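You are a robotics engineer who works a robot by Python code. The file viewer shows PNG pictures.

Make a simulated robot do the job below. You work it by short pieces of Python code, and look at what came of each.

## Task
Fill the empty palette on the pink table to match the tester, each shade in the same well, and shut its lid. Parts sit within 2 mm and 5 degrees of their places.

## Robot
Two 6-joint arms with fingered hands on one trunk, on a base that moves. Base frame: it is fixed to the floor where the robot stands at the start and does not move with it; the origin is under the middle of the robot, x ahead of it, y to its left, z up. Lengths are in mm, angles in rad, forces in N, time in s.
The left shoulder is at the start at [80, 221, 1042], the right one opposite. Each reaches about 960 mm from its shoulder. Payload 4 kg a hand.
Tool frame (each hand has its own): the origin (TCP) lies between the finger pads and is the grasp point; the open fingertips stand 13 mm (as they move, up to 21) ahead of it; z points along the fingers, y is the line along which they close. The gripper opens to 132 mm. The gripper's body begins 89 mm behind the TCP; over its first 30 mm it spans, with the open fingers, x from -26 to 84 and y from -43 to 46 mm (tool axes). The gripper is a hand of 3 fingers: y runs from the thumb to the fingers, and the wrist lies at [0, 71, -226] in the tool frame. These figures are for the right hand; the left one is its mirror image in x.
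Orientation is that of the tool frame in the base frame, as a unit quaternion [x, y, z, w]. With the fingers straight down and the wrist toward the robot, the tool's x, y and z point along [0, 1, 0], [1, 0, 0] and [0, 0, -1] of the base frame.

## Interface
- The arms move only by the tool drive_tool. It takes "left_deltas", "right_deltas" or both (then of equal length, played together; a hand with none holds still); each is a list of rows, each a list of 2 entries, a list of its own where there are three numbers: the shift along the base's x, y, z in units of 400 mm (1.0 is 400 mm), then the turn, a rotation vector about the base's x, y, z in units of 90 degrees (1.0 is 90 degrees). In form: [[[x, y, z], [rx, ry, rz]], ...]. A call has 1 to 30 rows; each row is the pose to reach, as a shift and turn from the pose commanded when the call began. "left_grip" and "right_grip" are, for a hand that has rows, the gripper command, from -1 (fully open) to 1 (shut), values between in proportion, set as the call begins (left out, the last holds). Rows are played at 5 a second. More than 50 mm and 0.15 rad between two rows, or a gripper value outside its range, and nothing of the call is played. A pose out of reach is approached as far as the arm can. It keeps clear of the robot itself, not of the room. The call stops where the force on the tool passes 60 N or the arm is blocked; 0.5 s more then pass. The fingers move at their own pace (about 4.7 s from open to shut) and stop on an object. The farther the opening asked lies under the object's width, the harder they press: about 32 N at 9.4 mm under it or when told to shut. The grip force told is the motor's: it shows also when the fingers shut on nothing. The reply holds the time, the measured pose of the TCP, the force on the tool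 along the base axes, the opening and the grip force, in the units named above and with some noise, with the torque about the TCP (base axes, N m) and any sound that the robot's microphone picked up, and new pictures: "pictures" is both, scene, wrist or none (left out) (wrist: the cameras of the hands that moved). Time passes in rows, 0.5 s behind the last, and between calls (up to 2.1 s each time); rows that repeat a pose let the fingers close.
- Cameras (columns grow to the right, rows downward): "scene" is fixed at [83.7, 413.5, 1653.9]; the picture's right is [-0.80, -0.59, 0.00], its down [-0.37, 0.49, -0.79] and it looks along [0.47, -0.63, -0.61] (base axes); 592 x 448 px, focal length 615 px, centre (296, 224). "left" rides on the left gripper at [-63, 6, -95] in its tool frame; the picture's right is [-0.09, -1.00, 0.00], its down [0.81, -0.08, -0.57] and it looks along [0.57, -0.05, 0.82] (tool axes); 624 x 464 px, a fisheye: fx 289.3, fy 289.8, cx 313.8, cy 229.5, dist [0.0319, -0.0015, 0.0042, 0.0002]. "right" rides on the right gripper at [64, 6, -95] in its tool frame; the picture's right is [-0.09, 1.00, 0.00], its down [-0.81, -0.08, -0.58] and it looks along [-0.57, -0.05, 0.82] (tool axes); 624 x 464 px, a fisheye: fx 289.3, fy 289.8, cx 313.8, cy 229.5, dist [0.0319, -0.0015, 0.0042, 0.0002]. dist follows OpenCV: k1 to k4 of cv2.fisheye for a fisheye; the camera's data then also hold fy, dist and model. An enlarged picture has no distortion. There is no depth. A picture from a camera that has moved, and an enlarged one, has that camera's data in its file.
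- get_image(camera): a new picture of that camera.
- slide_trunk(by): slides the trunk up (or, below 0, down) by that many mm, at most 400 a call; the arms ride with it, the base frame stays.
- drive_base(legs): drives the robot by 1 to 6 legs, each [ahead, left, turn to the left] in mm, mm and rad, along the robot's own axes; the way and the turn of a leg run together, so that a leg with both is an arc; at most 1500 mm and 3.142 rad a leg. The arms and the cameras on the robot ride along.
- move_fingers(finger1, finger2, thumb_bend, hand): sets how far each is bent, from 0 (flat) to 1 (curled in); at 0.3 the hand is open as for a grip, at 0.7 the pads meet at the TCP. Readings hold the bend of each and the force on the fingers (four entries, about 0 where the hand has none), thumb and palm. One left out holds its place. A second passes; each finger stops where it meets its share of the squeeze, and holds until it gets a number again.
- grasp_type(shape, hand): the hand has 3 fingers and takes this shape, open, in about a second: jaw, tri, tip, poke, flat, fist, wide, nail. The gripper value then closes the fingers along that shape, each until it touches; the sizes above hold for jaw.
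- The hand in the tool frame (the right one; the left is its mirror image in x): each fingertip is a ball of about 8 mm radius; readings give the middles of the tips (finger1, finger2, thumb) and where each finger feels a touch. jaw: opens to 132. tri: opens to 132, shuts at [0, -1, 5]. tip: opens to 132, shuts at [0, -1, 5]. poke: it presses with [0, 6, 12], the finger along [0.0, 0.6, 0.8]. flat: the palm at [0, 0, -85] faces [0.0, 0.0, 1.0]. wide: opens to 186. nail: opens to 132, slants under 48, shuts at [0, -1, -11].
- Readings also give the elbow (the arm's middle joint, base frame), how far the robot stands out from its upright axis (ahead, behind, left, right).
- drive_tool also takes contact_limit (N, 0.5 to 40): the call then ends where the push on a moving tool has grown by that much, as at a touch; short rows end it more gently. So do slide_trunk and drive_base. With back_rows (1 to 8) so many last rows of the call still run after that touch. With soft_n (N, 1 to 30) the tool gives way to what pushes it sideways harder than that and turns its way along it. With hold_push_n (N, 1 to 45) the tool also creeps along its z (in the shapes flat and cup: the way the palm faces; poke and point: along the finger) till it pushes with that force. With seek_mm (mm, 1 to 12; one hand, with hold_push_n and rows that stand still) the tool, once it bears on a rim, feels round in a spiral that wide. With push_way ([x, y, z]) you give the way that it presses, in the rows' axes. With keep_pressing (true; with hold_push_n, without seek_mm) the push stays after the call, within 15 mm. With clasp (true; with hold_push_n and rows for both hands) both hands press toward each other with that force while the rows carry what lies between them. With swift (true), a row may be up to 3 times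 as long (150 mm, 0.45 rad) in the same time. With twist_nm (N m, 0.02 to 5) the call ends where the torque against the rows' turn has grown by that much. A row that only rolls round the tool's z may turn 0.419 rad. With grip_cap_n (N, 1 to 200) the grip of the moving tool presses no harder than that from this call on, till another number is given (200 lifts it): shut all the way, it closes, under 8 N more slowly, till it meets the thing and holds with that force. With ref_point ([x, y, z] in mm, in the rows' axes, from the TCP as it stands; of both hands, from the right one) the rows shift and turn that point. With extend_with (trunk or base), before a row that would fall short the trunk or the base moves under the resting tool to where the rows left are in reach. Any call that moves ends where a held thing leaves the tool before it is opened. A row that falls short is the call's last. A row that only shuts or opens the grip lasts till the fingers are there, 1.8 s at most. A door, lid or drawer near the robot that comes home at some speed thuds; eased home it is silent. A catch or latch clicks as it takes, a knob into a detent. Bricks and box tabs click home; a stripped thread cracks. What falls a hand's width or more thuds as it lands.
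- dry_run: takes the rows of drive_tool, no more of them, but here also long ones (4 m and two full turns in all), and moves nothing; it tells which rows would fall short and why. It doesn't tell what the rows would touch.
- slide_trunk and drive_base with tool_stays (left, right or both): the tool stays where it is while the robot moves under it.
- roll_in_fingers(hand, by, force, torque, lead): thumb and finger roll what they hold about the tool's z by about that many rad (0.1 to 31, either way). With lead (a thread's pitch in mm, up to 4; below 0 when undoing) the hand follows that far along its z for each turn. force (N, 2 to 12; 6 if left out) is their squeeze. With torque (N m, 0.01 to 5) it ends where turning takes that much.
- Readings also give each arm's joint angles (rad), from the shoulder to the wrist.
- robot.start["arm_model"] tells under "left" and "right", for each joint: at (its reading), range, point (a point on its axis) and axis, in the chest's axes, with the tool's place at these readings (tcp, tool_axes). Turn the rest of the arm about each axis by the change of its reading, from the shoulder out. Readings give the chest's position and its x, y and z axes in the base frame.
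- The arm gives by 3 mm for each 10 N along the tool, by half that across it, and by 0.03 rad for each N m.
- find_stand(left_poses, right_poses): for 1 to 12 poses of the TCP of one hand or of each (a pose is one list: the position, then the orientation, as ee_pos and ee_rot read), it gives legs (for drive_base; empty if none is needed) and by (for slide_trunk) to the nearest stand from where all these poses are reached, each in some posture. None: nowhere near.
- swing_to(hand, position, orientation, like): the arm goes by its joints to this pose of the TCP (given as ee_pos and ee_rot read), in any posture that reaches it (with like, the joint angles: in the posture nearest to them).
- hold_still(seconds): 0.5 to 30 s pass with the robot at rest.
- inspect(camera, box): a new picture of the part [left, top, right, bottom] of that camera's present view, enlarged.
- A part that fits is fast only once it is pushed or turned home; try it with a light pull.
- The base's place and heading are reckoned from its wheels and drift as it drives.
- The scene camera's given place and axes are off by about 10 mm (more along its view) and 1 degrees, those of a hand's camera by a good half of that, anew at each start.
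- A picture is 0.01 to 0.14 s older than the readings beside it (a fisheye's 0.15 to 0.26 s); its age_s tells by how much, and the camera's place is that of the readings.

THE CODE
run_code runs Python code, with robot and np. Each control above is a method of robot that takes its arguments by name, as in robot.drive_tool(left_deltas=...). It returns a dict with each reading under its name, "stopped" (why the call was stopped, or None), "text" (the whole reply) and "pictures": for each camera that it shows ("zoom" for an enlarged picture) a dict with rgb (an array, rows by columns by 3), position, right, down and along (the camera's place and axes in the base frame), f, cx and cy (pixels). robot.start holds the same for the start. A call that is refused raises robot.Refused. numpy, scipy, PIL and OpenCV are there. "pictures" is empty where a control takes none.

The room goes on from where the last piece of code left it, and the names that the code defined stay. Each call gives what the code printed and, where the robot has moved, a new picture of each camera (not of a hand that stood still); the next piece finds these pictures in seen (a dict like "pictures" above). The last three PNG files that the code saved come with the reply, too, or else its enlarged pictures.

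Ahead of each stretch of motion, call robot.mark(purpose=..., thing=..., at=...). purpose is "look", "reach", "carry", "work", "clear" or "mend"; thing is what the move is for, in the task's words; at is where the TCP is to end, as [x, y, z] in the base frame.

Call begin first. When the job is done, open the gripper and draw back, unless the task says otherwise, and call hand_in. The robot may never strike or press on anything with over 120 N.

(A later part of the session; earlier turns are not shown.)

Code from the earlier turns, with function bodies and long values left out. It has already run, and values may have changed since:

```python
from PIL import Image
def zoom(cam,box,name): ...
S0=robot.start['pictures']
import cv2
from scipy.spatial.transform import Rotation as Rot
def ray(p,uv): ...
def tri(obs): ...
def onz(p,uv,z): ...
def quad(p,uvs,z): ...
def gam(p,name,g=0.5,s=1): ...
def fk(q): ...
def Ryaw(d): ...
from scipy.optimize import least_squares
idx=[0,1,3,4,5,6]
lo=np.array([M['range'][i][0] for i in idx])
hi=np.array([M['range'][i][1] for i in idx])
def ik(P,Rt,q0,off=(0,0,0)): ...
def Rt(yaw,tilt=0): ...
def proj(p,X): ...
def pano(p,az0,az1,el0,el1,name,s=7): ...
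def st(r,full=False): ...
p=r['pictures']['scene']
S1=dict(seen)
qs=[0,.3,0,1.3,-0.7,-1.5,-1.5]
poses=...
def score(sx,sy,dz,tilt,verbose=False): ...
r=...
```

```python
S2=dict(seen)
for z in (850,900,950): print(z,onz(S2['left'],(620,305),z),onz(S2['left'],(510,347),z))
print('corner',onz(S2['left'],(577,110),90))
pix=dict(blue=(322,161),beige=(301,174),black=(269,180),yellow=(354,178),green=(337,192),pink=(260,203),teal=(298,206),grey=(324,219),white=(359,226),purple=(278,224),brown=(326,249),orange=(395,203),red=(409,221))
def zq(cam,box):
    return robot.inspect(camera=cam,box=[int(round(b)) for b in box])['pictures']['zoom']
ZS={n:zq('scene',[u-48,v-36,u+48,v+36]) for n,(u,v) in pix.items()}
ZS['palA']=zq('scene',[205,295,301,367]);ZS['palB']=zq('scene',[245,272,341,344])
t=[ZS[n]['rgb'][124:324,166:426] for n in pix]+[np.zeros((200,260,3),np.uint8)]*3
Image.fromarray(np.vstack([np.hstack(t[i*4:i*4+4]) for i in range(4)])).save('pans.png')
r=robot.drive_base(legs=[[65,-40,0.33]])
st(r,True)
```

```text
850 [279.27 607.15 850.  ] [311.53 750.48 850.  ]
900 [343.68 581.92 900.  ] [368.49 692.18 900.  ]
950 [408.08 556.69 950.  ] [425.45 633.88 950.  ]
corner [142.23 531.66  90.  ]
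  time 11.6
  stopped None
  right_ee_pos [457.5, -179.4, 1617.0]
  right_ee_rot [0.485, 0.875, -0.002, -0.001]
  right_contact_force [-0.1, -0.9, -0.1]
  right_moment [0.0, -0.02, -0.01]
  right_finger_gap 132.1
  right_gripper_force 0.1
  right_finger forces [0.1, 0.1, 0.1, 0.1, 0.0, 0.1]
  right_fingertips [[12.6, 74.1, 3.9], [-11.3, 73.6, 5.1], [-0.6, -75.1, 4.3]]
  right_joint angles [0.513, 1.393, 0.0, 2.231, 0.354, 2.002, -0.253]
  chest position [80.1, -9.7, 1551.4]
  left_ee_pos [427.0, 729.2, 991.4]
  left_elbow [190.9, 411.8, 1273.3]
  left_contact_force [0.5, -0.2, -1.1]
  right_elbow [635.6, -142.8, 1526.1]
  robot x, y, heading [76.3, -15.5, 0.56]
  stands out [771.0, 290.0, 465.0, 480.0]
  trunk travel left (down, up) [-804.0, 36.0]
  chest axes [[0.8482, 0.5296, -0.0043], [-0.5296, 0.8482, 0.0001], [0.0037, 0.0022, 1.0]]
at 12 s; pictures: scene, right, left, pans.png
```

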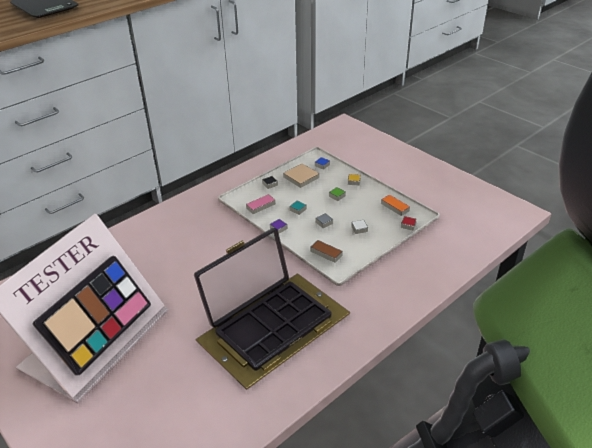

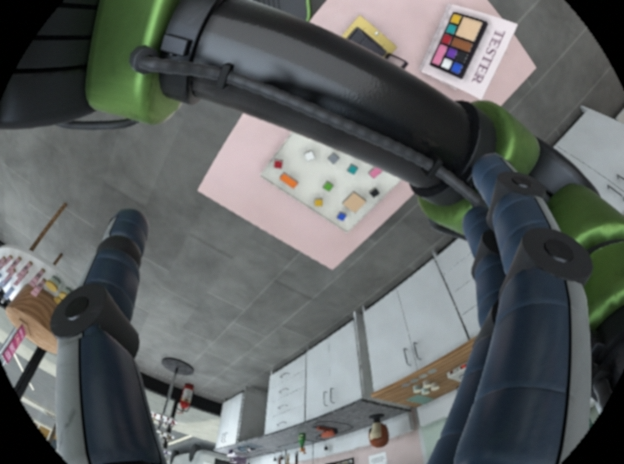

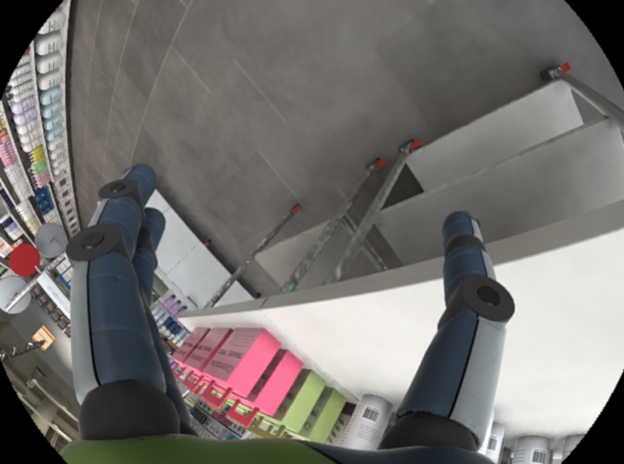

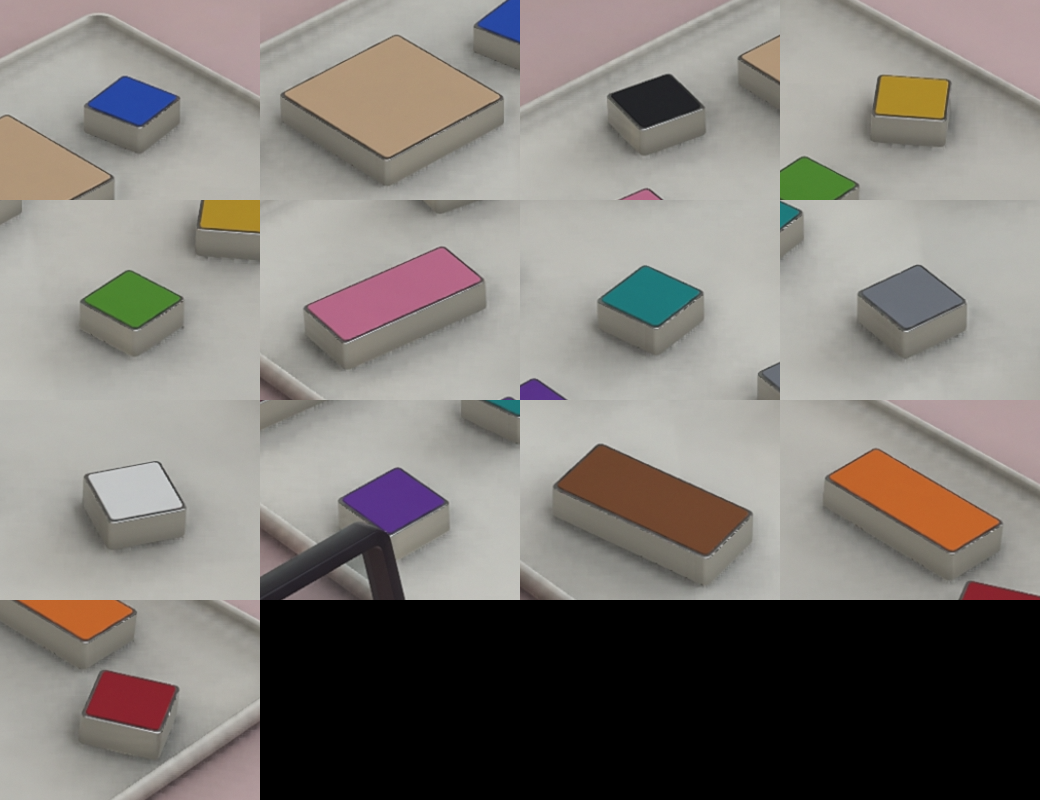

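```python
chest=np.array(r['chest position']);cax=np.array(r['chest axes']).T
last=r
def fkw(q):
    p,R,pts=fk(q);return cax@p+chest,cax@R,pts@cax.T+chest
def ikw(P,R_,q0):
    def f(x):
        q=np.zeros(7);q[idx]=x
        p,R,_=fkw(q)
        return np.r_[p-P,300*Rot.from_matrix(R@R_.T).as_rotvec()]
    s=least_squares(f,np.clip(np.array(q0)[idx],lo+1e-4,hi-1e-4),bounds=(lo,hi))
    q=np.zeros(7);q[idx]=s.x
    return q,s.cost
q0=np.array(r['right_joint angles']);print(fkw(q0)[0])
rr=robot.inspect(camera='right',box=[255,110,400,240]);print(rr.keys());print(rr['text'])
V0=rr['pictures']['zoom'];Image.fromarray(V0['rgb']).save('v0.png')
for P,yaw in (([560,-350,1100],90),([600,-340,1080],80),([520,-380,1100],120)):
  for seed in ([0,.3,0,1.3,-0.7,-1.5,-1.5],[0,.3,0,1.3,2.4,1.5,1.5]):
    q,c=ikw(np.array(P,float),Rt(yaw,0),seed)
    print(P,yaw,q,round(c,1))
    print('   ',[fkw(q0+(q-q0)*s)[0].round().tolist() for s in np.linspace(0,1,7)])
```

```text
[ 452.45 -182.26 1617.34]
dict_keys(['stopped', 'text', '3.99 times; it has an f, cx and cy of its own', 'pictures'])
3.99 times; it has an f, cx and cy of its own
[560, -350, 1100] 90 [ 0.95 -0.07  0.    2.2  -0.65 -1.77 -2.22] 0.0
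    [[452.0, -182.0, 1617.0], [357.0, -152.0, 1689.0], [441.0, -106.0, 1817.0], [674.0, -134.0, 1816.0], [851.0, -249.0, 1607.0], [801.0, -357.0, 1302.0], [560.0, -350.0, 1100.0]]
[560, -350, 1100] 90 [ 0.95 -0.07  0.    2.2   2.49  1.78  0.92] 0.0
    [[452.0, -182.0, 1617.0], [487.0, -267.0, 1581.0], [531.0, -342.0, 1532.0], [575.0, -397.0, 1454.0], [602.0, -422.0, 1345.0], [598.0, -407.0, 1218.0], [560.0, -350.0, 1100.0]]
[600, -340, 1080] 80 [ 0.87  0.03  0.    2.03 -0.72 -1.86 -2.  ] 0.0
    [[452.0, -182.0, 1617.0], [362.0, -151.0, 1699.0], [459.0, -102.0, 1832.0], [707.0, -125.0, 1824.0], [893.0, -234.0, 1599.0], [843.0, -340.0, 1284.0], [600.0, -340.0, 1080.0]]
[600, -340, 1080] 80 [0.87 0.03 0.   2.03 2.42 1.86 1.14] 0.0
    [[452.0, -182.0, 1617.0], [495.0, -264.0, 1587.0], [550.0, -334.0, 1539.0], [606.0, -384.0, 1459.0], [641.0, -406.0, 1344.0], [641.0, -392.0, 1209.0], [600.0, -340.0, 1080.0]]
[520, -380, 1100] 120 [ 1.19 -0.19  0.    2.32 -0.26 -1.48 -2.79] 0.0
    [[452.0, -182.0, 1617.0], [357.0, -164.0, 1676.0], [424.0, -133.0, 1796.0], [634.0, -176.0, 1803.0], [797.0, -300.0, 1609.0], [750.0, -401.0, 1312.0], [520.0, -380.0, 1100.0]]
[520, -380, 1100] 120 [ 1.18 -0.19  0.    2.32  2.86  1.48  0.36] 4.1
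    [[452.0, -182.0, 1617.0], [473.0, -283.0, 1582.0], [505.0, -375.0, 1536.0], [540.0, -446.0, 1458.0], [560.0, -479.0, 1344.0], [552.0, -458.0, 1212.0], [521.0, -379.0, 1100.0]]
at 12 s; pictures: v0.png
```

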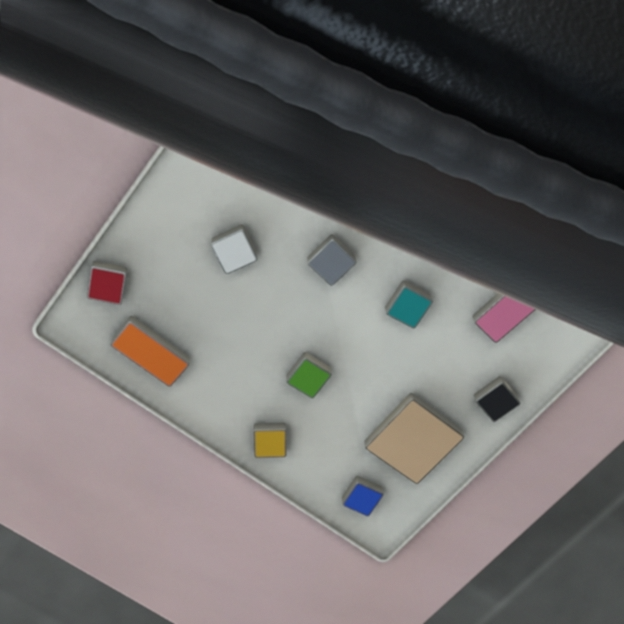

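```python
V0['reading']=last
qs=[0.9,.1,0,2.0,2.4,1.7,1.1]
P=np.array([580,-345,1090.]);R_=Rt(85,0)
q,c=ikw(P,R_,qs);print(q,c)
robot.mark(purpose='reach',thing='pink pan',at=P.tolist())
r=robot.swing_to(hand='right',position=P.tolist(),orientation=Rot.from_matrix(R_).as_quat().tolist(),like=q.tolist())
last=r
st(r,True)
```

```text
[ 0.91 -0.02  0.    2.12  2.45  1.82  1.03] 7.143788546909667e-26
  time 16.5
  stopped None
  right_ee_pos [580.1, -344.9, 1090.2]
  right_ee_rot [0.042, 0.999, 0.001, 0.001]
  right_contact_force [-0.1, 0.0, 0.1]
  right_moment [0.0, 0.03, -0.01]
  right_finger_gap 132.1
  right_gripper_force 0.0
  right_finger forces [0.0, 0.0, 0.1, 0.1, 0.0, 0.0]
  right_fingertips [[12.6, 74.1, 3.9], [-11.3, 73.6, 5.1], [-0.6, -75.1, 4.3]]
  right_joint angles [0.911, -0.023, 0.0, 2.122, 2.452, 1.812, 1.035]
  chest position [79.3, -10.0, 1551.2]
  left_ee_pos [424.9, 727.9, 990.5]
  left_elbow [193.4, 415.0, 1276.3]
  left_contact_force [-0.7, -0.2, -0.7]
  right_elbow [289.5, -167.6, 1175.3]
  robot x, y, heading [76.3, -15.5, 0.56]
  stands out [769.0, 290.0, 465.0, 624.0]
  trunk travel left (down, up) [-804.0, 36.0]
  chest axes [[0.8483, 0.5295, -0.0023], [-0.5295, 0.8483, 0.0001], [0.002, 0.0012, 1.0]]
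at 16 s; pictures: scene, right
```

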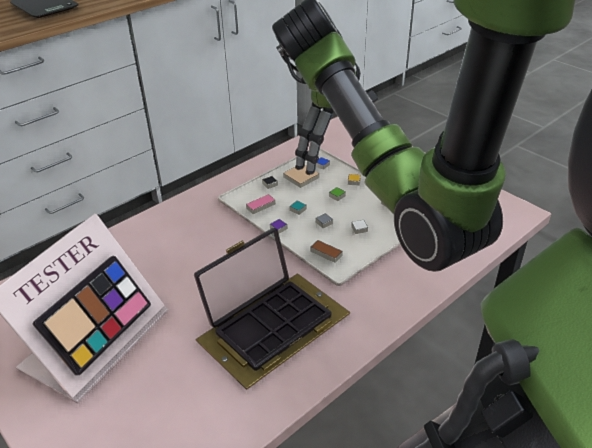

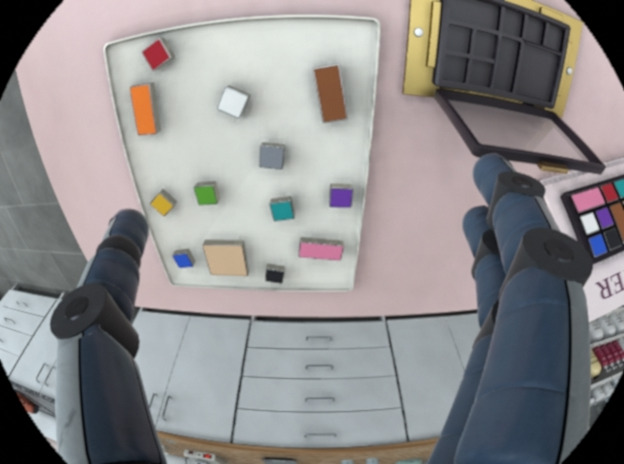

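```python
import time
S3=dict(seen)
def zat(cam,uv,w):
    W,H=(592,448) if cam=='scene' else (624,464)
    h=w*H/W if cam=='scene' else w
    l=int(np.clip(round(uv[0]-w/2),0,W-w));t=int(np.clip(round(uv[1]-h/2),0,H-h))
    return zq(cam,[l,t,l+w,t+h])
pix1=dict(red=(157,54),orange=(144,110),white=(233,102),brown=(331,94),grey=(272,156),green=(206,194),yellow=(162,203),teal=(282,210),purple=(341,196),blue=(183,259),beige=(226,259),pink=(321,250),black=(275,275))
t0=time.time()
V1={n:zat('right',uv,80) for n,uv in pix1.items()}
print(time.time()-t0)
np.set_printoptions(precision=4)
for n,p in V1.items(): print(n,p['position'],p['along'],p['right'],p['f'],p['cx'],p['cy'],p['rgb'].shape)
np.set_printoptions(precision=2)
V1['pal']=zat('right',(503,70),150)
V1['palR']=zat('right',(468,48),96)
V1['palL']=zat('right',(530,60),96)
V1['tester']=zat('right',(584,215),80)
gam(V1['pal'],'a',0.7,2)
Image.fromarray(np.vstack([np.hstack([V1[n]['rgb'] for n in ('purple','pink')]),np.hstack([V1[n]['rgb'] for n in ('white','brown')])])).save('b.png')
Image.fromarray(V1['tester']['rgb']).save('c.png')
```

```text
19.685527563095093
red [ 517.4 -333.6 1184. ] [ 0.5663 -0.1027 -0.8178] [0.1786 0.9839 0.0001] 1112.9 1121.0 1213.0 (624, 624, 3)
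orange [ 517.4 -333.6 1184. ] [ 0.5663 -0.1027 -0.8178] [0.1786 0.9839 0.0001] 1280.2 1251.3 978.5 (624, 624, 3)
white [ 517.4 -333.6 1184. ] [ 0.5663 -0.1027 -0.8178] [0.1786 0.9839 0.0001] 1672.6 848.0 1146.2 (624, 624, 3)
brown [ 517.4 -333.6 1184. ] [ 0.5663 -0.1027 -0.8178] [0.1786 0.9839 0.0001] 1779.2 190.2 1230.3 (624, 624, 3)
grey [ 517.4 -333.6 1184. ] [ 0.5663 -0.1027 -0.8178] [0.1786 0.9839 0.0001] 2041.9 628.8 861.0 (624, 624, 3)
green [ 517.4 -333.6 1184. ] [ 0.5663 -0.1027 -0.8178] [0.1786 0.9839 0.0001] 1892.5 1074.5 569.7 (624, 624, 3)
yellow [ 517.4 -333.6 1184. ] [ 0.5663 -0.1027 -0.8178] [0.1786 0.9839 0.0001] 1658.8 1296.0 491.2 (624, 624, 3)
teal [ 517.4 -333.6 1184. ] [ 0.5663 -0.1027 -0.8178] [0.1786 0.9839 0.0001] 2192.6 561.1 464.6 (624, 624, 3)
purple [ 517.4 -333.6 1184. ] [ 0.5663 -0.1027 -0.8178] [0.1786 0.9839 0.0001] 2182.3 98.3 574.1 (624, 624, 3)
blue [ 517.4 -333.6 1184. ] [ 0.5663 -0.1027 -0.8178] [0.1786 0.9839 0.0001] 1779.2 1199.3 104.3 (624, 624, 3)
beige [ 517.4 -333.6 1184. ] [ 0.5663 -0.1027 -0.8178] [0.1786 0.9839 0.0001] 2001.0 957.3 90.1 (624, 624, 3)
pink [ 517.4 -333.6 1184. ] [ 0.5663 -0.1027 -0.8178] [0.1786 0.9839 0.0001] 2213.4 255.0 151.1 (624, 624, 3)
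black [ 517.4 -333.6 1184. ] [ 0.5663 -0.1027 -0.8178] [0.1786 0.9839 0.0001] 2142.1 613.8 -40.3 (624, 624, 3)
at 16 s; pictures: a.png, b.png, c.png
```

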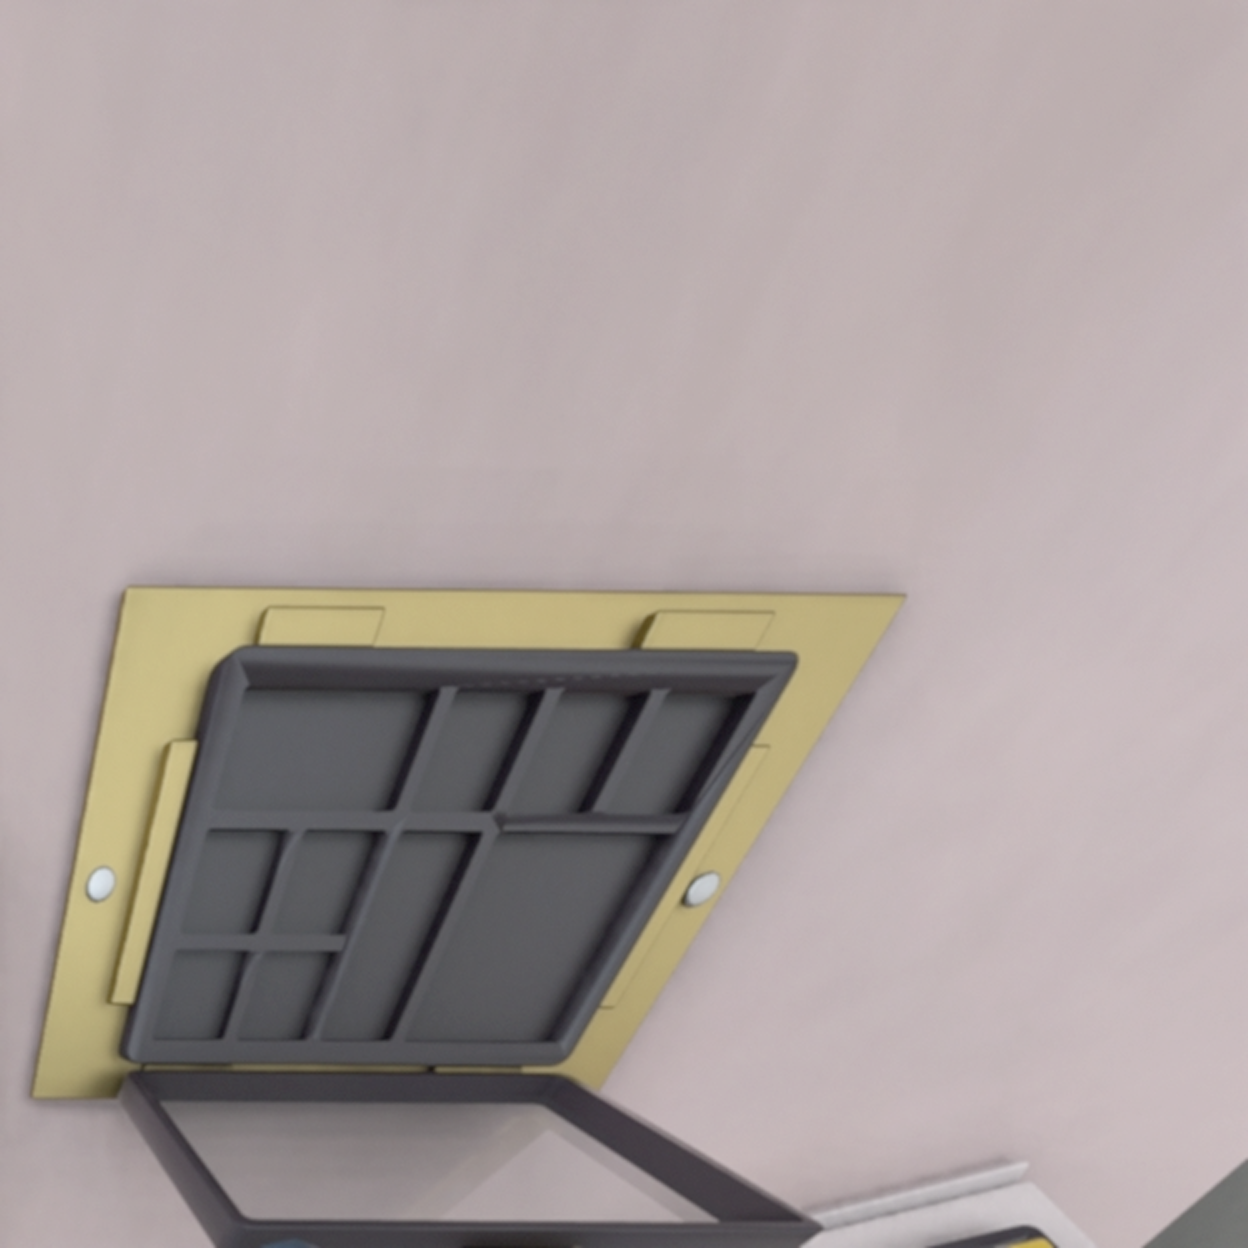

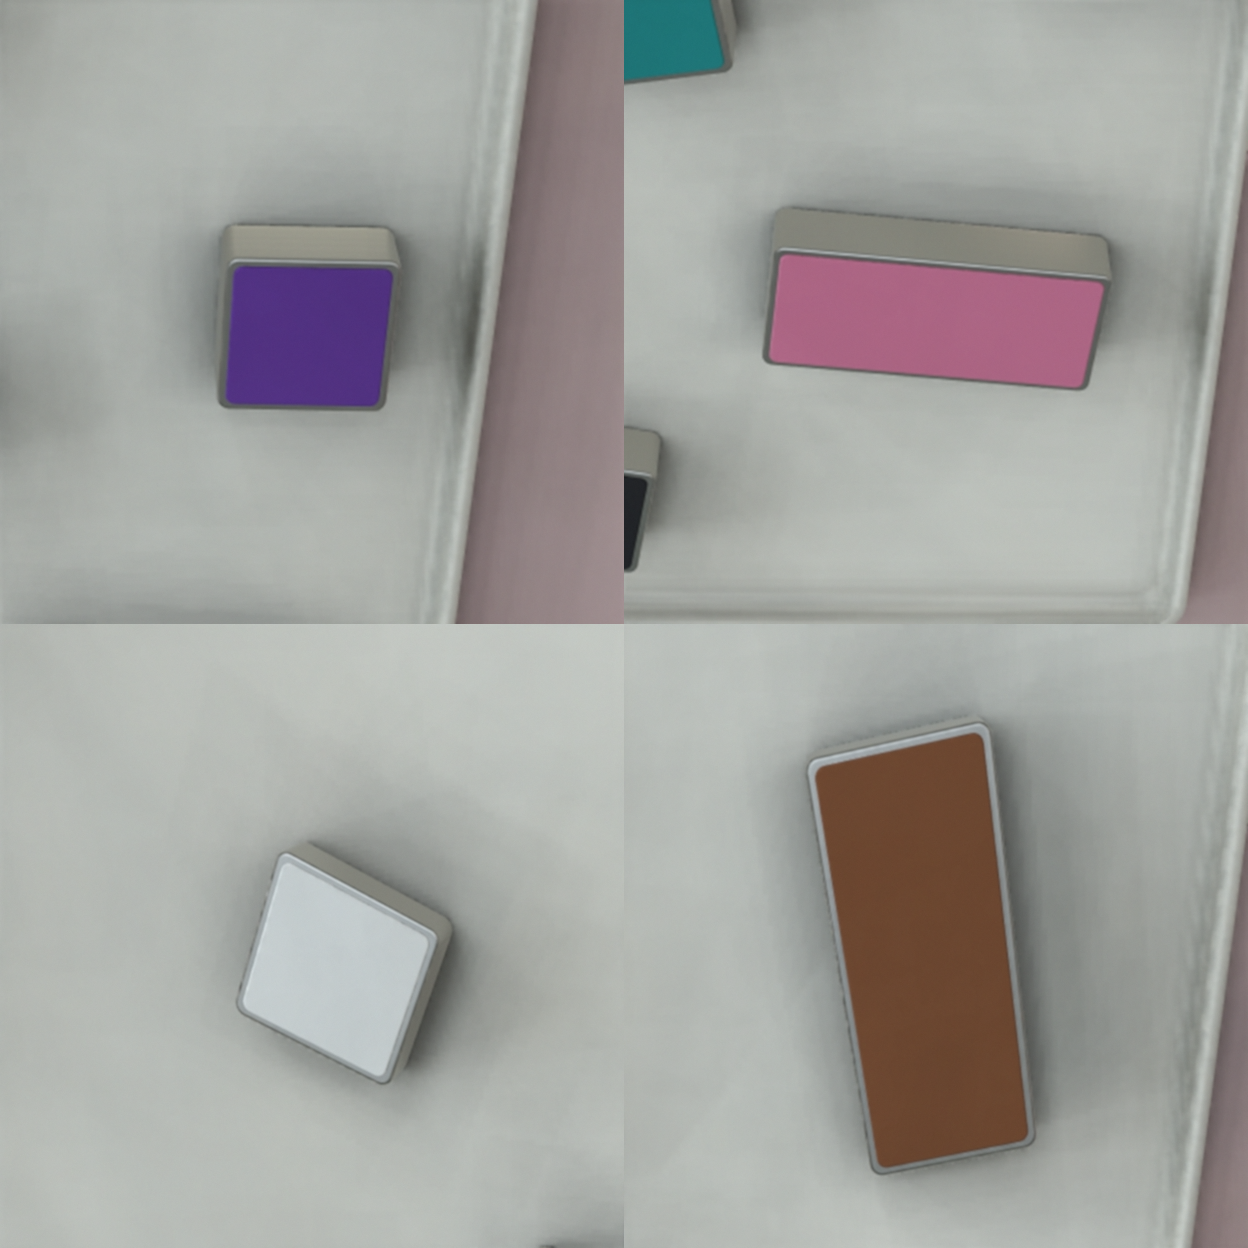

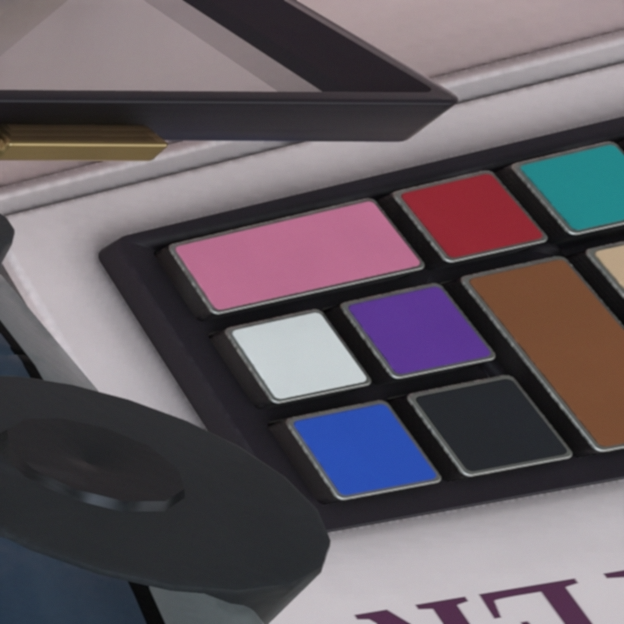

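```python
from scipy import ndimage as ndi
def samp(img,uv):
    uv=np.asarray(uv,np.float32);sh=uv.shape[:-1]
    return np.stack([ndi.map_coordinates(img[...,c].astype(np.float32),[uv[...,1].ravel()-.5,uv[...,0].ravel()-.5],order=1,mode='nearest').reshape(sh) for c in range(3)],-1)
def onzs(p,uv,z):
    uv=np.asarray(uv,float)
    d=np.outer((uv[:,0]-p['cx'])/p['f'],p['right'])+np.outer((uv[:,1]-p['cy'])/p['f'],p['down'])+p['along']
    return p['position']+d*((z-p['position'][2])/d[:,2])[:,None]
def fitline(pts,thr=0.6):
    pts=np.array(pts);best=None;rs=np.random.RandomState(0)
    for _ in range(60):
        i,j=rs.choice(len(pts),2,replace=False);d=pts[j]-pts[i];n=np.array([-d[1],d[0]])/np.linalg.norm(d)
        m=np.abs((pts-pts[i])@n)<thr
        if best is None or m.sum()>best.sum(): best=m
    c=pts[best].mean(0);n=np.linalg.svd(pts[best]-c)[2][1]
    return np.r_[n,-n@c],pts[best]
def powder(p,seed,z=908,thr=None):
    im=cv2.GaussianBlur(p['rgb'].astype(np.float32),(0,0),0.7);u,v=int(seed[0]),int(seed[1])
    col=np.median(im[v-4:v+5,u-4:u+5].reshape(-1,3),0)
    if thr is None: thr=28 if np.ptp(col)>30 or col.mean()<100 else 16
    lab,_=ndi.label(ndi.binary_opening(np.linalg.norm(im-col,axis=2)<thr,iterations=2));m=ndi.binary_fill_holes(lab==lab[v,u])
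    c=max(cv2.findContours(m.astype(np.uint8),cv2.RETR_EXTERNAL,cv2.CHAIN_APPROX_NONE)[0],key=len)[:,0]+.5
    box=cv2.boxPoints(cv2.minAreaRect(onzs(p,c,z)[:,:2].astype(np.float32)))
    if np.cross(np.r_[box[1]-box[0],0],np.r_[box[2]-box[1],0])[2]<0: box=box[::-1]
    C=proj(p,np.c_[box,np.full(4,z)])
    for it,w in enumerate((5,2.5)):
        L=[];E=[]
        for i in range(4):
            a,b=C[i],C[(i+1)%4];n=np.array([b[1]-a[1],a[0]-b[0]]);n/=np.linalg.norm(n)
            if n@(a-C.mean(0))<0:n=-n
            base=a+np.linspace(.15,.85,25)[:,None]*(b-a);s=np.arange(-w-1,w+1.01,.25)
            D=np.linalg.norm(samp(im,base[:,None]+s[None,:,None]*n)-col,axis=2)
            G=ndi.gaussian_filter1d(D,2,axis=1,order=1);pts=[]
            for k in range(len(base)):
                j=int(np.argmax(D[k]>thr*.6));j=max(j,1)
                while j<len(s)-2 and G[k,j+1]>G[k,j]: j+=1
                while j>1 and G[k,j-1]>G[k,j]: j-=1
                j=min(j,len(s)-2);den=G[k,j-1]-2*G[k,j]+G[k,j+1]
                o=np.clip(.5*(G[k,j-1]-G[k,j+1])/den,-1,1) if den<0 else 0
                pts.append(base[k]+n*(s[j]+.25*o))
            l,e=fitline(pts);L.append(l);E.append(e)
        C=np.array([(lambda x:x[:2]/x[2])(np.cross(L[i-1],L[i])) for i in range(4)])
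    return C
def desc(p,C,z):
    P=onzs(p,C,z);e=np.roll(P,-1,0)-P
    return P.mean(0),np.linalg.norm(e,axis=1),(np.degrees(np.arctan2(e[:,1],e[:,0]))+45)%90-45
OBS=[]  # (view, picture, pan, corners)
for n in pix:
    p=ZS[n];C=powder(p,proj(p,onz(S0['scene'],pix[n],908)));OBS.append(('scene',p,n,C));print('S ',n,*desc(p,C,908))
    p=V1[n];C=powder(p,proj(p,onz(S3['right'],pix1[n],908)));OBS.append(('v1',p,n,C));print('V1',n,*desc(p,C,908))
for n,uv in dict(red=(106,286),orange=(149,355),white=(232,251),grey=(330,264),green=(308,378),yellow=(270,443),teal=(408,308),blue=(363,499),beige=(415,442),black=(497,402)).items():
    C=powder(V0,uv);OBS.append(('v0',V0,n,C));print('V0',n,*desc(V0,C,908))
```

```text
S  blue [ 744.57 -579.93  908.  ] [24.89 25.31 24.73 25.12] [-0.47  0.39 -0.05  0.04]
V1 blue [ 728.66 -553.52  908.  ] [22.43 22.32 22.39 22.29] [-0.18 -0.38 -0.12 -0.48]
S  beige [ 752.99 -510.51  908.  ] [55.18 56.49 54.95 56.6 ] [-11.19  -9.83 -11.31 -10.07]
V1 beige [ 737.88 -490.92  908.  ] [51.31 51.73 51.36 51.88] [-10.73 -11.03 -10.9  -10.97]
S  black [ 791.67 -448.09  908.  ] [25.36 25.34 25.27 25.64] [-22.44 -20.6  -23.12 -20.83]
V1 black [ 775.   -433.57  908.  ] [23.48 22.37 23.41 22.39] [-22.01 -21.79 -22.08 -21.97]
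S  yellow [ 650.14 -566.3   908.  ] [25.02 24.12 25.22 24.05] [27.52 28.6  27.69 29.08]
V1 yellow [ 640.84 -541.57  908.  ] [22.4  22.51 22.33 22.56] [27.94 28.39 27.81 28.21]
S  green [ 649.86 -498.53  908.  ] [24.89 25.23 24.67 25.36] [-7.26 -6.39 -7.56 -6.9 ]
V1 green [ 641.05 -479.63  908.  ] [22.51 22.6  22.51 22.62] [-7.   -7.26 -7.05 -7.26]
S  pink [ 756.8  -373.34  908.  ] [23.54 55.96 23.46 55.98] [-17.18 -15.6  -17.24 -15.69]
V1 pink [ 743.38 -365.52  908.  ] [22.27 51.83 22.19 51.87] [-16.86 -16.69 -16.97 -16.77]
S  teal [ 688.05 -410.17  908.  ] [24.8  25.14 24.69 25.21] [-1.84 -1.21 -1.99 -1.48]
V1 teal [ 678.01 -398.8   908.  ] [22.43 22.39 22.37 22.43] [-1.83 -1.96 -1.92 -2.11]
S  grey [ 618.97 -404.97  908.  ] [23.42 23.89 23.39 24.03] [-17.3  -16.44 -17.62 -16.52]
V1 grey [ 613.47 -394.6   908.  ] [23.6  21.9  23.61 22.23] [-16.4  -17.27 -17.18 -17.23]
S  white [ 551.85 -430.46  908.  ] [24.12 24.2  23.93 24.27] [-38.42 -36.62 -38.6  -37.08]
V1 white [ 549.91 -418.11  908.  ] [22.41 22.01 22.38 22.09] [-37.69 -37.84 -37.91 -37.92]
S  purple [ 681.42 -336.21  908.  ] [23.31 23.6  23.3  24.03] [-11.47 -10.79 -12.53 -10.83]
V1 purple [ 673.03 -331.21  908.  ] [22.49 22.52 22.51 22.58] [-11.56 -11.6  -11.72 -11.54]
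S  brown [ 562.44 -330.41  908.  ] [24.87 55.89 24.79 55.49] [-0.01  0.52  0.91  0.44]
V1 brown [ 561.1  -325.36  908.  ] [22.61 52.14 22.6  52.16] [0.48 0.49 0.42 0.47]
S  orange [ 530.9  -536.24  908.  ] [55.47 24.62 55.32 24.47] [-12.75 -11.41 -12.6  -11.76]
V1 orange [ 529.19 -515.19  908.  ] [52.09 22.29 52.05 22.85] [-12.15 -12.42 -12.77 -12.52]
S  red [ 479.17 -498.79  908.  ] [24.9  23.96 24.95 23.99] [14.57 15.42 14.52 15.54]
V1 red [ 480.51 -480.58  908.  ] [22.58 22.68 22.53 22.67] [14.77 15.01 14.8  14.9 ]
V0 red [ 477.24 -466.76  908.  ] [23.2  23.06 23.32 22.66] [14.18 14.61 15.18 14.92]
V0 orange [ 528.37 -502.89  908.  ] [54.5  23.78 54.05 23.53] [-12.33 -11.62 -12.06 -12.72]
V0 white [ 549.43 -400.95  908.  ] [24.31 23.9  24.39 24.3 ] [-37.37 -38.21 -38.32 -38.  ]
V0 grey [ 617.19 -376.99  908.  ] [25.02 25.52 24.85 26.31] [-16.69 -17.08 -18.5  -17.47]
V0 green [ 646.15 -465.88  908.  ] [25.   25.29 24.55 25.17] [-6.66 -6.94 -6.36 -7.97]
V0 yellow [ 645.42 -530.59  908.  ] [23.15 23.14 23.75 23.58] [27.96 26.42 26.89 27.87]
V0 teal [ 684.89 -381.41  908.  ] [24.77 24.34 24.4  24.48] [-1.35 -1.19 -1.68 -2.07]
V0 blue [ 738.3  -543.33  908.  ] [24.82 24.39 24.79 24.29] [-0.59 -0.64 -0.36 -0.7 ]
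V0 beige [ 747.83 -477.33  908.  ] [53.58 53.92 53.15 54.02] [-10.79 -11.16 -10.88 -11.61]
V0 black [ 787.3  -417.48  908.  ] [23.93 24.48 23.89 24.61] [-21.68 -21.92 -21.98 -22.02]
at 16 s; pictures: none, as the robot has not moved
```

```python
names=list(pix)
kind={n:(0,0) for n in names};kind.update(beige=(1,1),pink=(0,1),brown=(1,0),orange=(1,0))
def rect(c,yaw,lx,ly,z):
    ca,sa=np.cos(yaw),np.sin(yaw);L=np.array([[-lx,-ly],[lx,-ly],[lx,ly],[-lx,ly]])/2
    return np.c_[L@np.array([[ca,sa],[-sa,ca]])+c[:2],np.full(4,z)]
def corr(p,d):
    R=np.array([p['right'],p['down'],p['along']]).T;u,_,vt=np.linalg.svd(R);R=u@vt
    R2=R@Rot.from_rotvec(d[3:]).as_matrix();q=dict(p)
    q.update(position=p['position']+R@d[:3],right=R2[:,0],down=R2[:,1],along=R2[:,2]);return q
PAN={}
for v,p,n,C in OBS:
    if v=='v1':
        c,l,a=desc(p,C,895);PAN[n]=np.array([c[0],c[1],np.radians(a.mean())])
CAL=dict(w=np.zeros(6),s=np.zeros(6),z=895.,sz=np.array([23.5,54.5]),view={})
def match(p,C,n):
    U=proj(p,rect(PAN[n],PAN[n][2],*CAL['sz'][list(kind[n])],CAL['z']));U=U-U.mean(0)+C.mean(0)
    return min((np.roll(C,k,0) for k in range(4)),key=lambda c:np.sum((c-U)**2))
OBS=[(v,p,n,match(p,C,n)) for v,p,n,C in OBS]
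def BA():
    views=sorted({o[0] for o in OBS}-{'scene'})
    def unpack(x):
        return x[:6],x[6:12],x[12],x[13:15],dict(zip(names,x[15:54].reshape(-1,3))),dict(zip(views,x[54:].reshape(-1,6)))
    def f(x):
        w,s,z,sz,pan,vw=unpack(x)
        res=[w/np.r_[[4]*3,[.008]*3],s/np.r_[[15]*3,[.02]*3]]+[d/np.r_[[.25]*3,[.0015]*3] for d in vw.values()]
        for v,p,n,C in OBS:
            pc=corr(p,s if v=='scene' else w+vw[v]);e=proj(pc,rect(pan[n],pan[n][2],*sz[list(kind[n])],z))-C
            if v in('scene','v0') or n in('grey','black','white'):
                t=C-C.mean(0);res.append(np.r_[e.mean(0),np.sum(t[:,0]*e[:,1]-t[:,1]*e[:,0])/np.linalg.norm(t,axis=1).sum()]/1.0)
            else: res.append(e.ravel()/.7)
        return np.concatenate(res)
    x0=np.r_[CAL['w'],CAL['s'],CAL['z'],CAL['sz'],np.concatenate([PAN[n] for n in names]),np.concatenate([CAL['view'].get(v,np.zeros(6)) for v in views])]
    s_=least_squares(f,x0,x_scale='jac',loss='soft_l1',f_scale=2)
    w,s,z,sz,pan,vw=unpack(s_.x);CAL.update(w=w,s=s,z=z,sz=sz,view=vw);PAN.update(pan)
    sd=np.sqrt(np.diag(np.linalg.inv(s_.jac.T@s_.jac)))
    print('rms',np.sqrt(np.mean(s_.fun**2)),'w',w[:3],np.degrees(w[3:]),'+-',sd[:3],np.degrees(sd[3:6]),'\n s',s[:3],np.degrees(s[3:]),'z',z,'+-',sd[12],'sz',sz,sd[13:15])
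BA()
for n in names: print(n,PAN[n][:2],np.degrees(PAN[n][2]).round(1))
print(CAL['view'])
```

```text
rms 0.3835595169487817 w [3.43 4.96 4.11] [-0.58 -0.15  0.13] +- [2.37 3.46 4.03] [0.11 0.23 0.33] 
 s [ -0.2   -2.14 -10.33] [-0.84 -0.67  0.74] z 885.6882596010906 +- 4.894346430568421 sz [24.44 56.4 ] [0.11 0.25]
blue [ 756.42 -572.09] -0.5
beige [ 766.63 -503.93] -11.2
black [ 807.3  -441.72] -22.2
yellow [ 660.43 -558.13] 27.7
green [ 660.8  -490.82] -7.4
pink [ 772.79 -367.42] -16.9
teal [ 701.25 -403.29] -2.1
grey [ 630.97 -398.36] -17.3
white [ 561.97 -423.43] -38.1
purple [ 695.93 -329.9 ] -11.7
brown [ 574.36 -323.26] 0.3
orange [ 539.32 -528.35] -12.9
red [ 486.84 -490.51] 14.6
{'v0': array([-0.01,  0.02,  0.01, -0.  , -0.  ,  0.  ]), 'v1': array([ 0.03, -0.01,  0.01,  0.  ,  0.  , -0.  ])}
at 16 s; pictures: none, as the robot has not moved
```

```python
from scipy.interpolate import PchipInterpolator
CMD=dict(p=np.array([580,-345,1090.]),R=Rt(85,0))
def gv(gap): return float(np.clip(1-gap/66,-1,1))
def path(wps,step=38,ang=0.12,minrows=2):
    Ps=[CMD['p']]+[np.array(w[0],float) for w in wps]
    Vs=[np.zeros(3)]+[Rot.from_matrix(w[1]@CMD['R'].T).as_rotvec() for w in wps]
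    X=np.c_[Ps,Vs];cost=lambda d:np.maximum(np.linalg.norm(d[:,:3],axis=1)/step,np.linalg.norm(d[:,3:],axis=1)/ang)
    t=np.r_[0,np.cumsum(np.sqrt(cost(np.diff(X,axis=0)))+1e-6)]
    F=PchipInterpolator(t,X)(np.linspace(0,t[-1],600));s=np.r_[0,np.cumsum(cost(np.diff(F,axis=0)))+1e-9*np.arange(1,600)]
    n=minrows
    while True:
        k=np.arange(n);w=np.minimum(1,np.minimum((k+1)/2.5,(n-k)/3.))
        if w.sum()>=s[-1]:break
        n+=1
    ss=np.cumsum(w)/w.sum()*s[-1]
    return np.stack([np.interp(ss,s,F[:,i]) for i in range(6)],1)
def rows(X): return [[((x[:3]-CMD['p'])/400).tolist(),(x[3:]/(np.pi/2)).tolist()] for x in X]
def pose(r): return np.array(r['right_ee_pos'],float),Rot.from_quat(r['right_ee_rot']).as_matrix()
def play(X,gap=None,**kw):
    global last
    if gap is not None: kw['right_grip']=gv(gap)
    r=robot.drive_tool(right_deltas=rows(X),**kw);last=r
    Rn=Rot.from_rotvec(X[-1][3:]).as_matrix()@CMD['R']
    if r['stopped']:
        print('STOPPED',r['stopped']);CMD['p']=pose(r)[0]
        if np.linalg.norm(X[-1][3:])>.03: Rn=pose(r)[1]
    else: CMD['p']=np.array(X[-1][:3])
    CMD['R']=Rn
    return r
def go(wps,gap=None,step=38,hold=0,minrows=2,check=True,**kw):
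    X=path(wps,step,minrows=minrows);X=np.r_[X,np.repeat(X[-1:],hold,0)]
    if check:
        d=robot.dry_run(right_deltas=rows(X));print('dry:',len(X),d['text'][:300])
    return play(X,gap,**kw)
def brief(r):
    p,R=pose(r)
    print('t',r['time'],'pos',p,'err',p-CMD['p'],np.degrees(Rot.from_matrix(R@CMD['R'].T).as_rotvec()),'F',r['right_contact_force'],'gap',r['right_finger_gap'],r['right_gripper_force'],'\n  tips',r['right_fingertips'],r['right_finger forces'],'q',r['right_joint angles'],'chest',r['chest position'][2])
    for k in r:
        if k not in robot.start: print('  *',k,r[k])
P=np.array([768,-366,950.]);R_=Rt(73.1,0)
X=path([([700,-358,1020],Rt(77,0)),(P,R_)]);print(X)
print(robot.dry_run(right_deltas=rows(X))['text'])
def dry(P,R): return robot.dry_run(right_deltas=rows(path([(P,R)],step=60,ang=.2)))['text']
for n,yaw in (('pink',73),('black',68),('blue',89.5),('yellow',117.7),('beige',79),('red',104.6)):
    print(n,dry(np.r_[PAN[n][:2],890],Rt(yaw,0)),ikw(np.r_[PAN[n][:2],890],Rt(yaw,0),qs))
```

```text
[[ 591.99 -346.27 1084.56    0.      0.     -0.01]
 [ 615.67 -348.78 1073.03    0.      0.     -0.04]
 [ 644.6  -351.88 1057.3     0.      0.     -0.08]
 [ 672.57 -354.93 1039.92    0.      0.     -0.11]
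 [ 699.24 -357.91 1020.6     0.      0.     -0.14]
 [ 724.28 -360.78  999.21    0.      0.     -0.17]
 [ 747.41 -363.49  975.74    0.      0.     -0.19]
 [ 761.47 -365.19  958.84    0.      0.     -0.2 ]
 [ 768.   -366.    950.      0.      0.     -0.21]]
every row is in reach
right fingertips at the last pose, as now bent (base frame): [[778.0, -292.0, 945.0], [801.0, -299.0, 945.0], [746.0, -438.0, 946.0]]
pink every row is in reach
right fingertips at the last pose, as now bent (base frame): [[783.0, -293.0, 885.0], [806.0, -300.0, 885.0], [751.0, -439.0, 886.0]] (array([0.82, 0.58, 0.  , 0.67, 2.42, 1.35, 1.8 ]), np.float64(9.245087300950078e-26))
black right hand would fall short: row 7, 8 (row 7: the arm is stretched; short by 12.0 mm and 0.017 rad; the last pose is in reach with the trunk moved by -200.0 mm; with extend_with the robot looks for a place from which the rows are in reach)
right fingertips at the last pose, as now bent (base frame): [[824.0, -369.0, 885.0], [846.0, -378.0, 885.0], [779.0, -511.0, 886.0]] (array([0.93, 0.84, 0.  , 0.21, 2.37, 1.15, 1.95]), np.float64(335.8874833396372))
blue right hand would fall short: row 7, 8 (row 7: the arm is stretched; short by 5.0 mm and 0.0 rad; the last pose is in reach with the trunk moved by -150.0 mm; with extend_with the robot looks for a place from which the rows are in reach)
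right fingertips at the last pose, as now bent (base frame): [[745.0, -498.0, 885.0], [769.0, -498.0, 885.0], [756.0, -647.0, 886.0]] (array([1.17, 0.84, 0.  , 0.21, 2.3 , 0.77, 1.51]), np.float64(210.1066782468884))
yellow every row is in reach
right fingertips at the last pose, as now bent (base frame): [[615.0, -498.0, 885.0], [637.0, -487.0, 885.0], [695.0, -625.0, 886.0]] (array([1.31, 0.37, 0.  , 1.02, 2.82, 0.75, 0.5 ]), np.float64(1.783226371362646e-26))
beige right hand would fall short: row 8 (row 8: the arm is stretched; short by 11.0 mm and 0.0 rad; the last pose is in reach with the trunk moved by -150.0 mm; with extend_with the robot looks for a place from which the rows are in reach)
right fingertips at the last pose, as now bent (base frame): [[769.0, -429.0, 885.0], [792.0, -434.0, 885.0], [752.0, -578.0, 886.0]] (array([1.05, 0.83, 0.  , 0.21, 2.31, 0.97, 1.73]), np.float64(44.770542786868745))
red every row is in reach
right fingertips at the last pose, as now bent (base frame): [[457.0, -422.0, 885.0], [480.0, -416.0, 885.0], [506.0, -563.0, 886.0]] (array([ 1.47, -0.11,  0.  ,  1.62,  2.81,  0.88,  0.54]), np.float64(1.355647164516734e-25))
at 16 s; pictures: scene
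```

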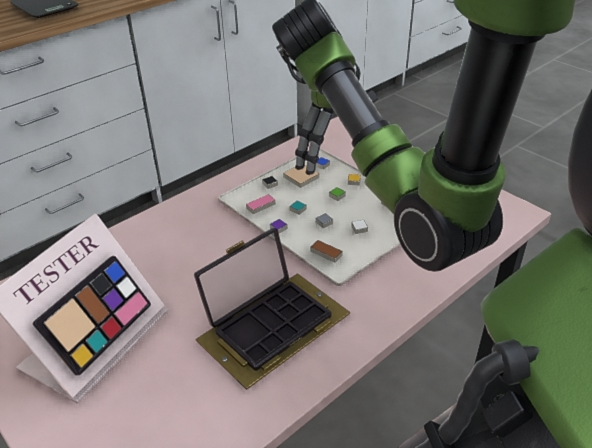

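```python
robot.mark(purpose='reach',thing='pink pan',at=[772.8,-367.4,890])
r=play(X,gap=74);brief(r)
```

```text
t 18.8 pos [ 768.4 -366.7  950.2] err [ 0.4 -0.7  0.2] [0.  0.  0.1] F [-0.3, 0.2, -0.2] gap 75.1 0.0 
  tips [[11.8, 45.2, 5.5], [-12.0, 45.3, 4.8], [0.0, -45.7, 4.8]] [0.0, 0.0, 0.0, 0.0, 0.1, 0.0] q [0.822, 0.473, 0.0, 1.037, 2.447, 1.541, 1.634] chest 1551.5
  * right joints allow a turn about the tool's z of [1.047, -1.047]
at 19 s; pictures: scene, right
```

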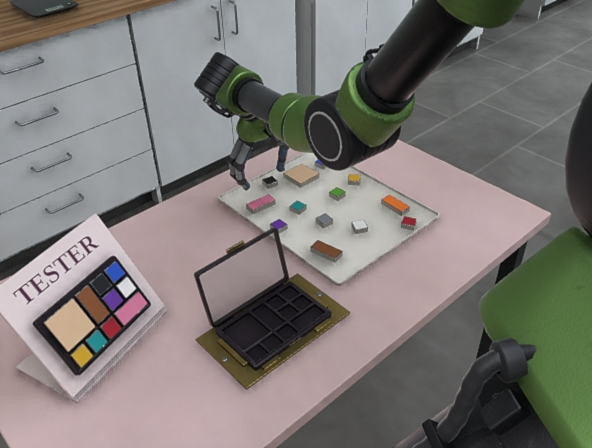

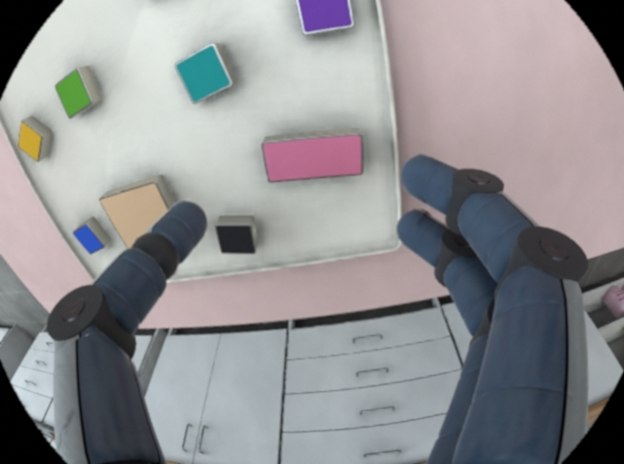

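```python
def W(p): return corr(p,CAL['w'])
def pcorners(n,ext=0): return rect(PAN[n],PAN[n][2],*(CAL['sz'][list(kind[n])]+ext),CAL['z'])
def zpts(full,P,minw=104,cam='right',margin=1.25):
    uv=proj(W(full) if cam=='right' else corr(full,CAL['s']),P);c=(uv.max(0)+uv.min(0))/2
    w=int(max(minw,np.ptp(uv,axis=0).max()*margin+8))
    return zat(cam,c,min(w,460))
def addview(v,ns):
    full=robot.get_image(camera='right')['pictures']['right'];out={}
    for n in ns:
        p=zpts(full,pcorners(n,8));C=match(p,powder(p,proj(W(p),pcorners(n).mean(0)),CAL['z']),n)
        OBS.append((v,p,n,C));print(v,n,*desc(W(p),C,CAL['z']));out[n]=p
    return out
V2=addview('v2',['pink','teal','green','yellow','blue','black'])
BA()
for n in V2: print(n,PAN[n][:2],np.degrees(PAN[n][2]).round(1))
print(CAL['view'])
T2=dict(r=last,th=zat('right',(183,225),104),f=zat('right',(425,200),110))
def mark_pts(p,P,im=None,col=(255,0,0),s=1):
    im=p['rgb'].copy() if im is None else im
    for u,v in np.atleast_2d(proj(p,P))*s: cv2.drawMarker(im,(int(u),int(v)),col,cv2.MARKER_CROSS,12,1)
    return im
def ball(p,c,rad,n=60):
    d=c-p['position'];L=np.linalg.norm(d);d/=L;a=np.cross(d,p['down']);a/=np.linalg.norm(a);b=np.cross(d,a);t=np.linspace(0,2*np.pi,n)
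    return c-d*rad*rad/L+rad*np.sqrt(1-(rad/L)**2)*(np.outer(np.cos(t),a)+np.outer(np.sin(t),b))
def poly(im,p,P,col=(255,0,0),s=1):
    cv2.polylines(im,[np.round((proj(p,P)*s-.5)*16).astype(np.int32)],True,col,1,cv2.LINE_AA,4);return im
tp,tR=pose(last);tips=np.array(last['right_fingertips'])@tR.T+tp
ims=[]
for k in ('th','f'):
    p=W(T2[k]);im=mark_pts(p,tips)
    for c in tips: poly(im,p,ball(p,c,8))
    ims.append(im)
Image.fromarray(np.hstack(ims)).save('a.png')
Image.fromarray(np.hstack([V2['pink']['rgb'],V2['black']['rgb']])).save('b.png')
```

```text
v2 pink [ 775.28 -365.34  885.69] [24.2  55.74 24.13 55.75] [-17.16 -17.06 -17.18 -17.13]
v2 teal [ 704.48 -400.47  885.69] [24.03 24.05 24.02 24.02] [-2.34 -2.15 -2.28 -2.19]
v2 green [ 664.67 -486.67  885.69] [23.94 25.26 24.   25.37] [-7.78 -7.63 -8.03 -7.5 ]
v2 yellow [ 663.87 -552.84  885.69] [23.78 24.56 23.71 23.98] [25.64 27.65 27.04 27.51]
v2 blue [ 758.58 -567.76  885.69] [24.14 24.29 24.17 24.23] [-1.29 -0.7  -1.16 -0.65]
v2 black [ 809.36 -438.99  885.69] [24.32 24.11 24.34 24.09] [-22.45 -22.43 -22.42 -22.39]
rms 0.5594457158159457 w [1.43 6.87 5.71] [-0.45  0.15 -0.25] +- [1.78 3.4  4.43] [0.08 0.08 0.16] 
 s [  4.65  -2.09 -18.28] [-0.88 -0.98  0.46] z 881.8429255279237 +- 5.352215828232729 sz [24.67 56.97] [0.05 0.12]
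pink [ 777.37 -367.89] -16.6
teal [ 705.35 -404.64] -1.7
green [ 665.24 -493.39] -7.1
yellow [ 665.28 -561.27] 28.2
blue [ 762.22 -574.57] -0.1
black [ 812.71 -442.64] -21.8
{'v0': array([-0.  ,  0.06, -0.05, -0.  , -0.  ,  0.  ]), 'v1': array([ 0.07, -0.11,  0.28, -0.  ,  0.  ,  0.  ]), 'v2': array([-0.06,  0.07, -0.19,  0.  , -0.  , -0.  ])}
at 19 s; pictures: a.png, b.png
```

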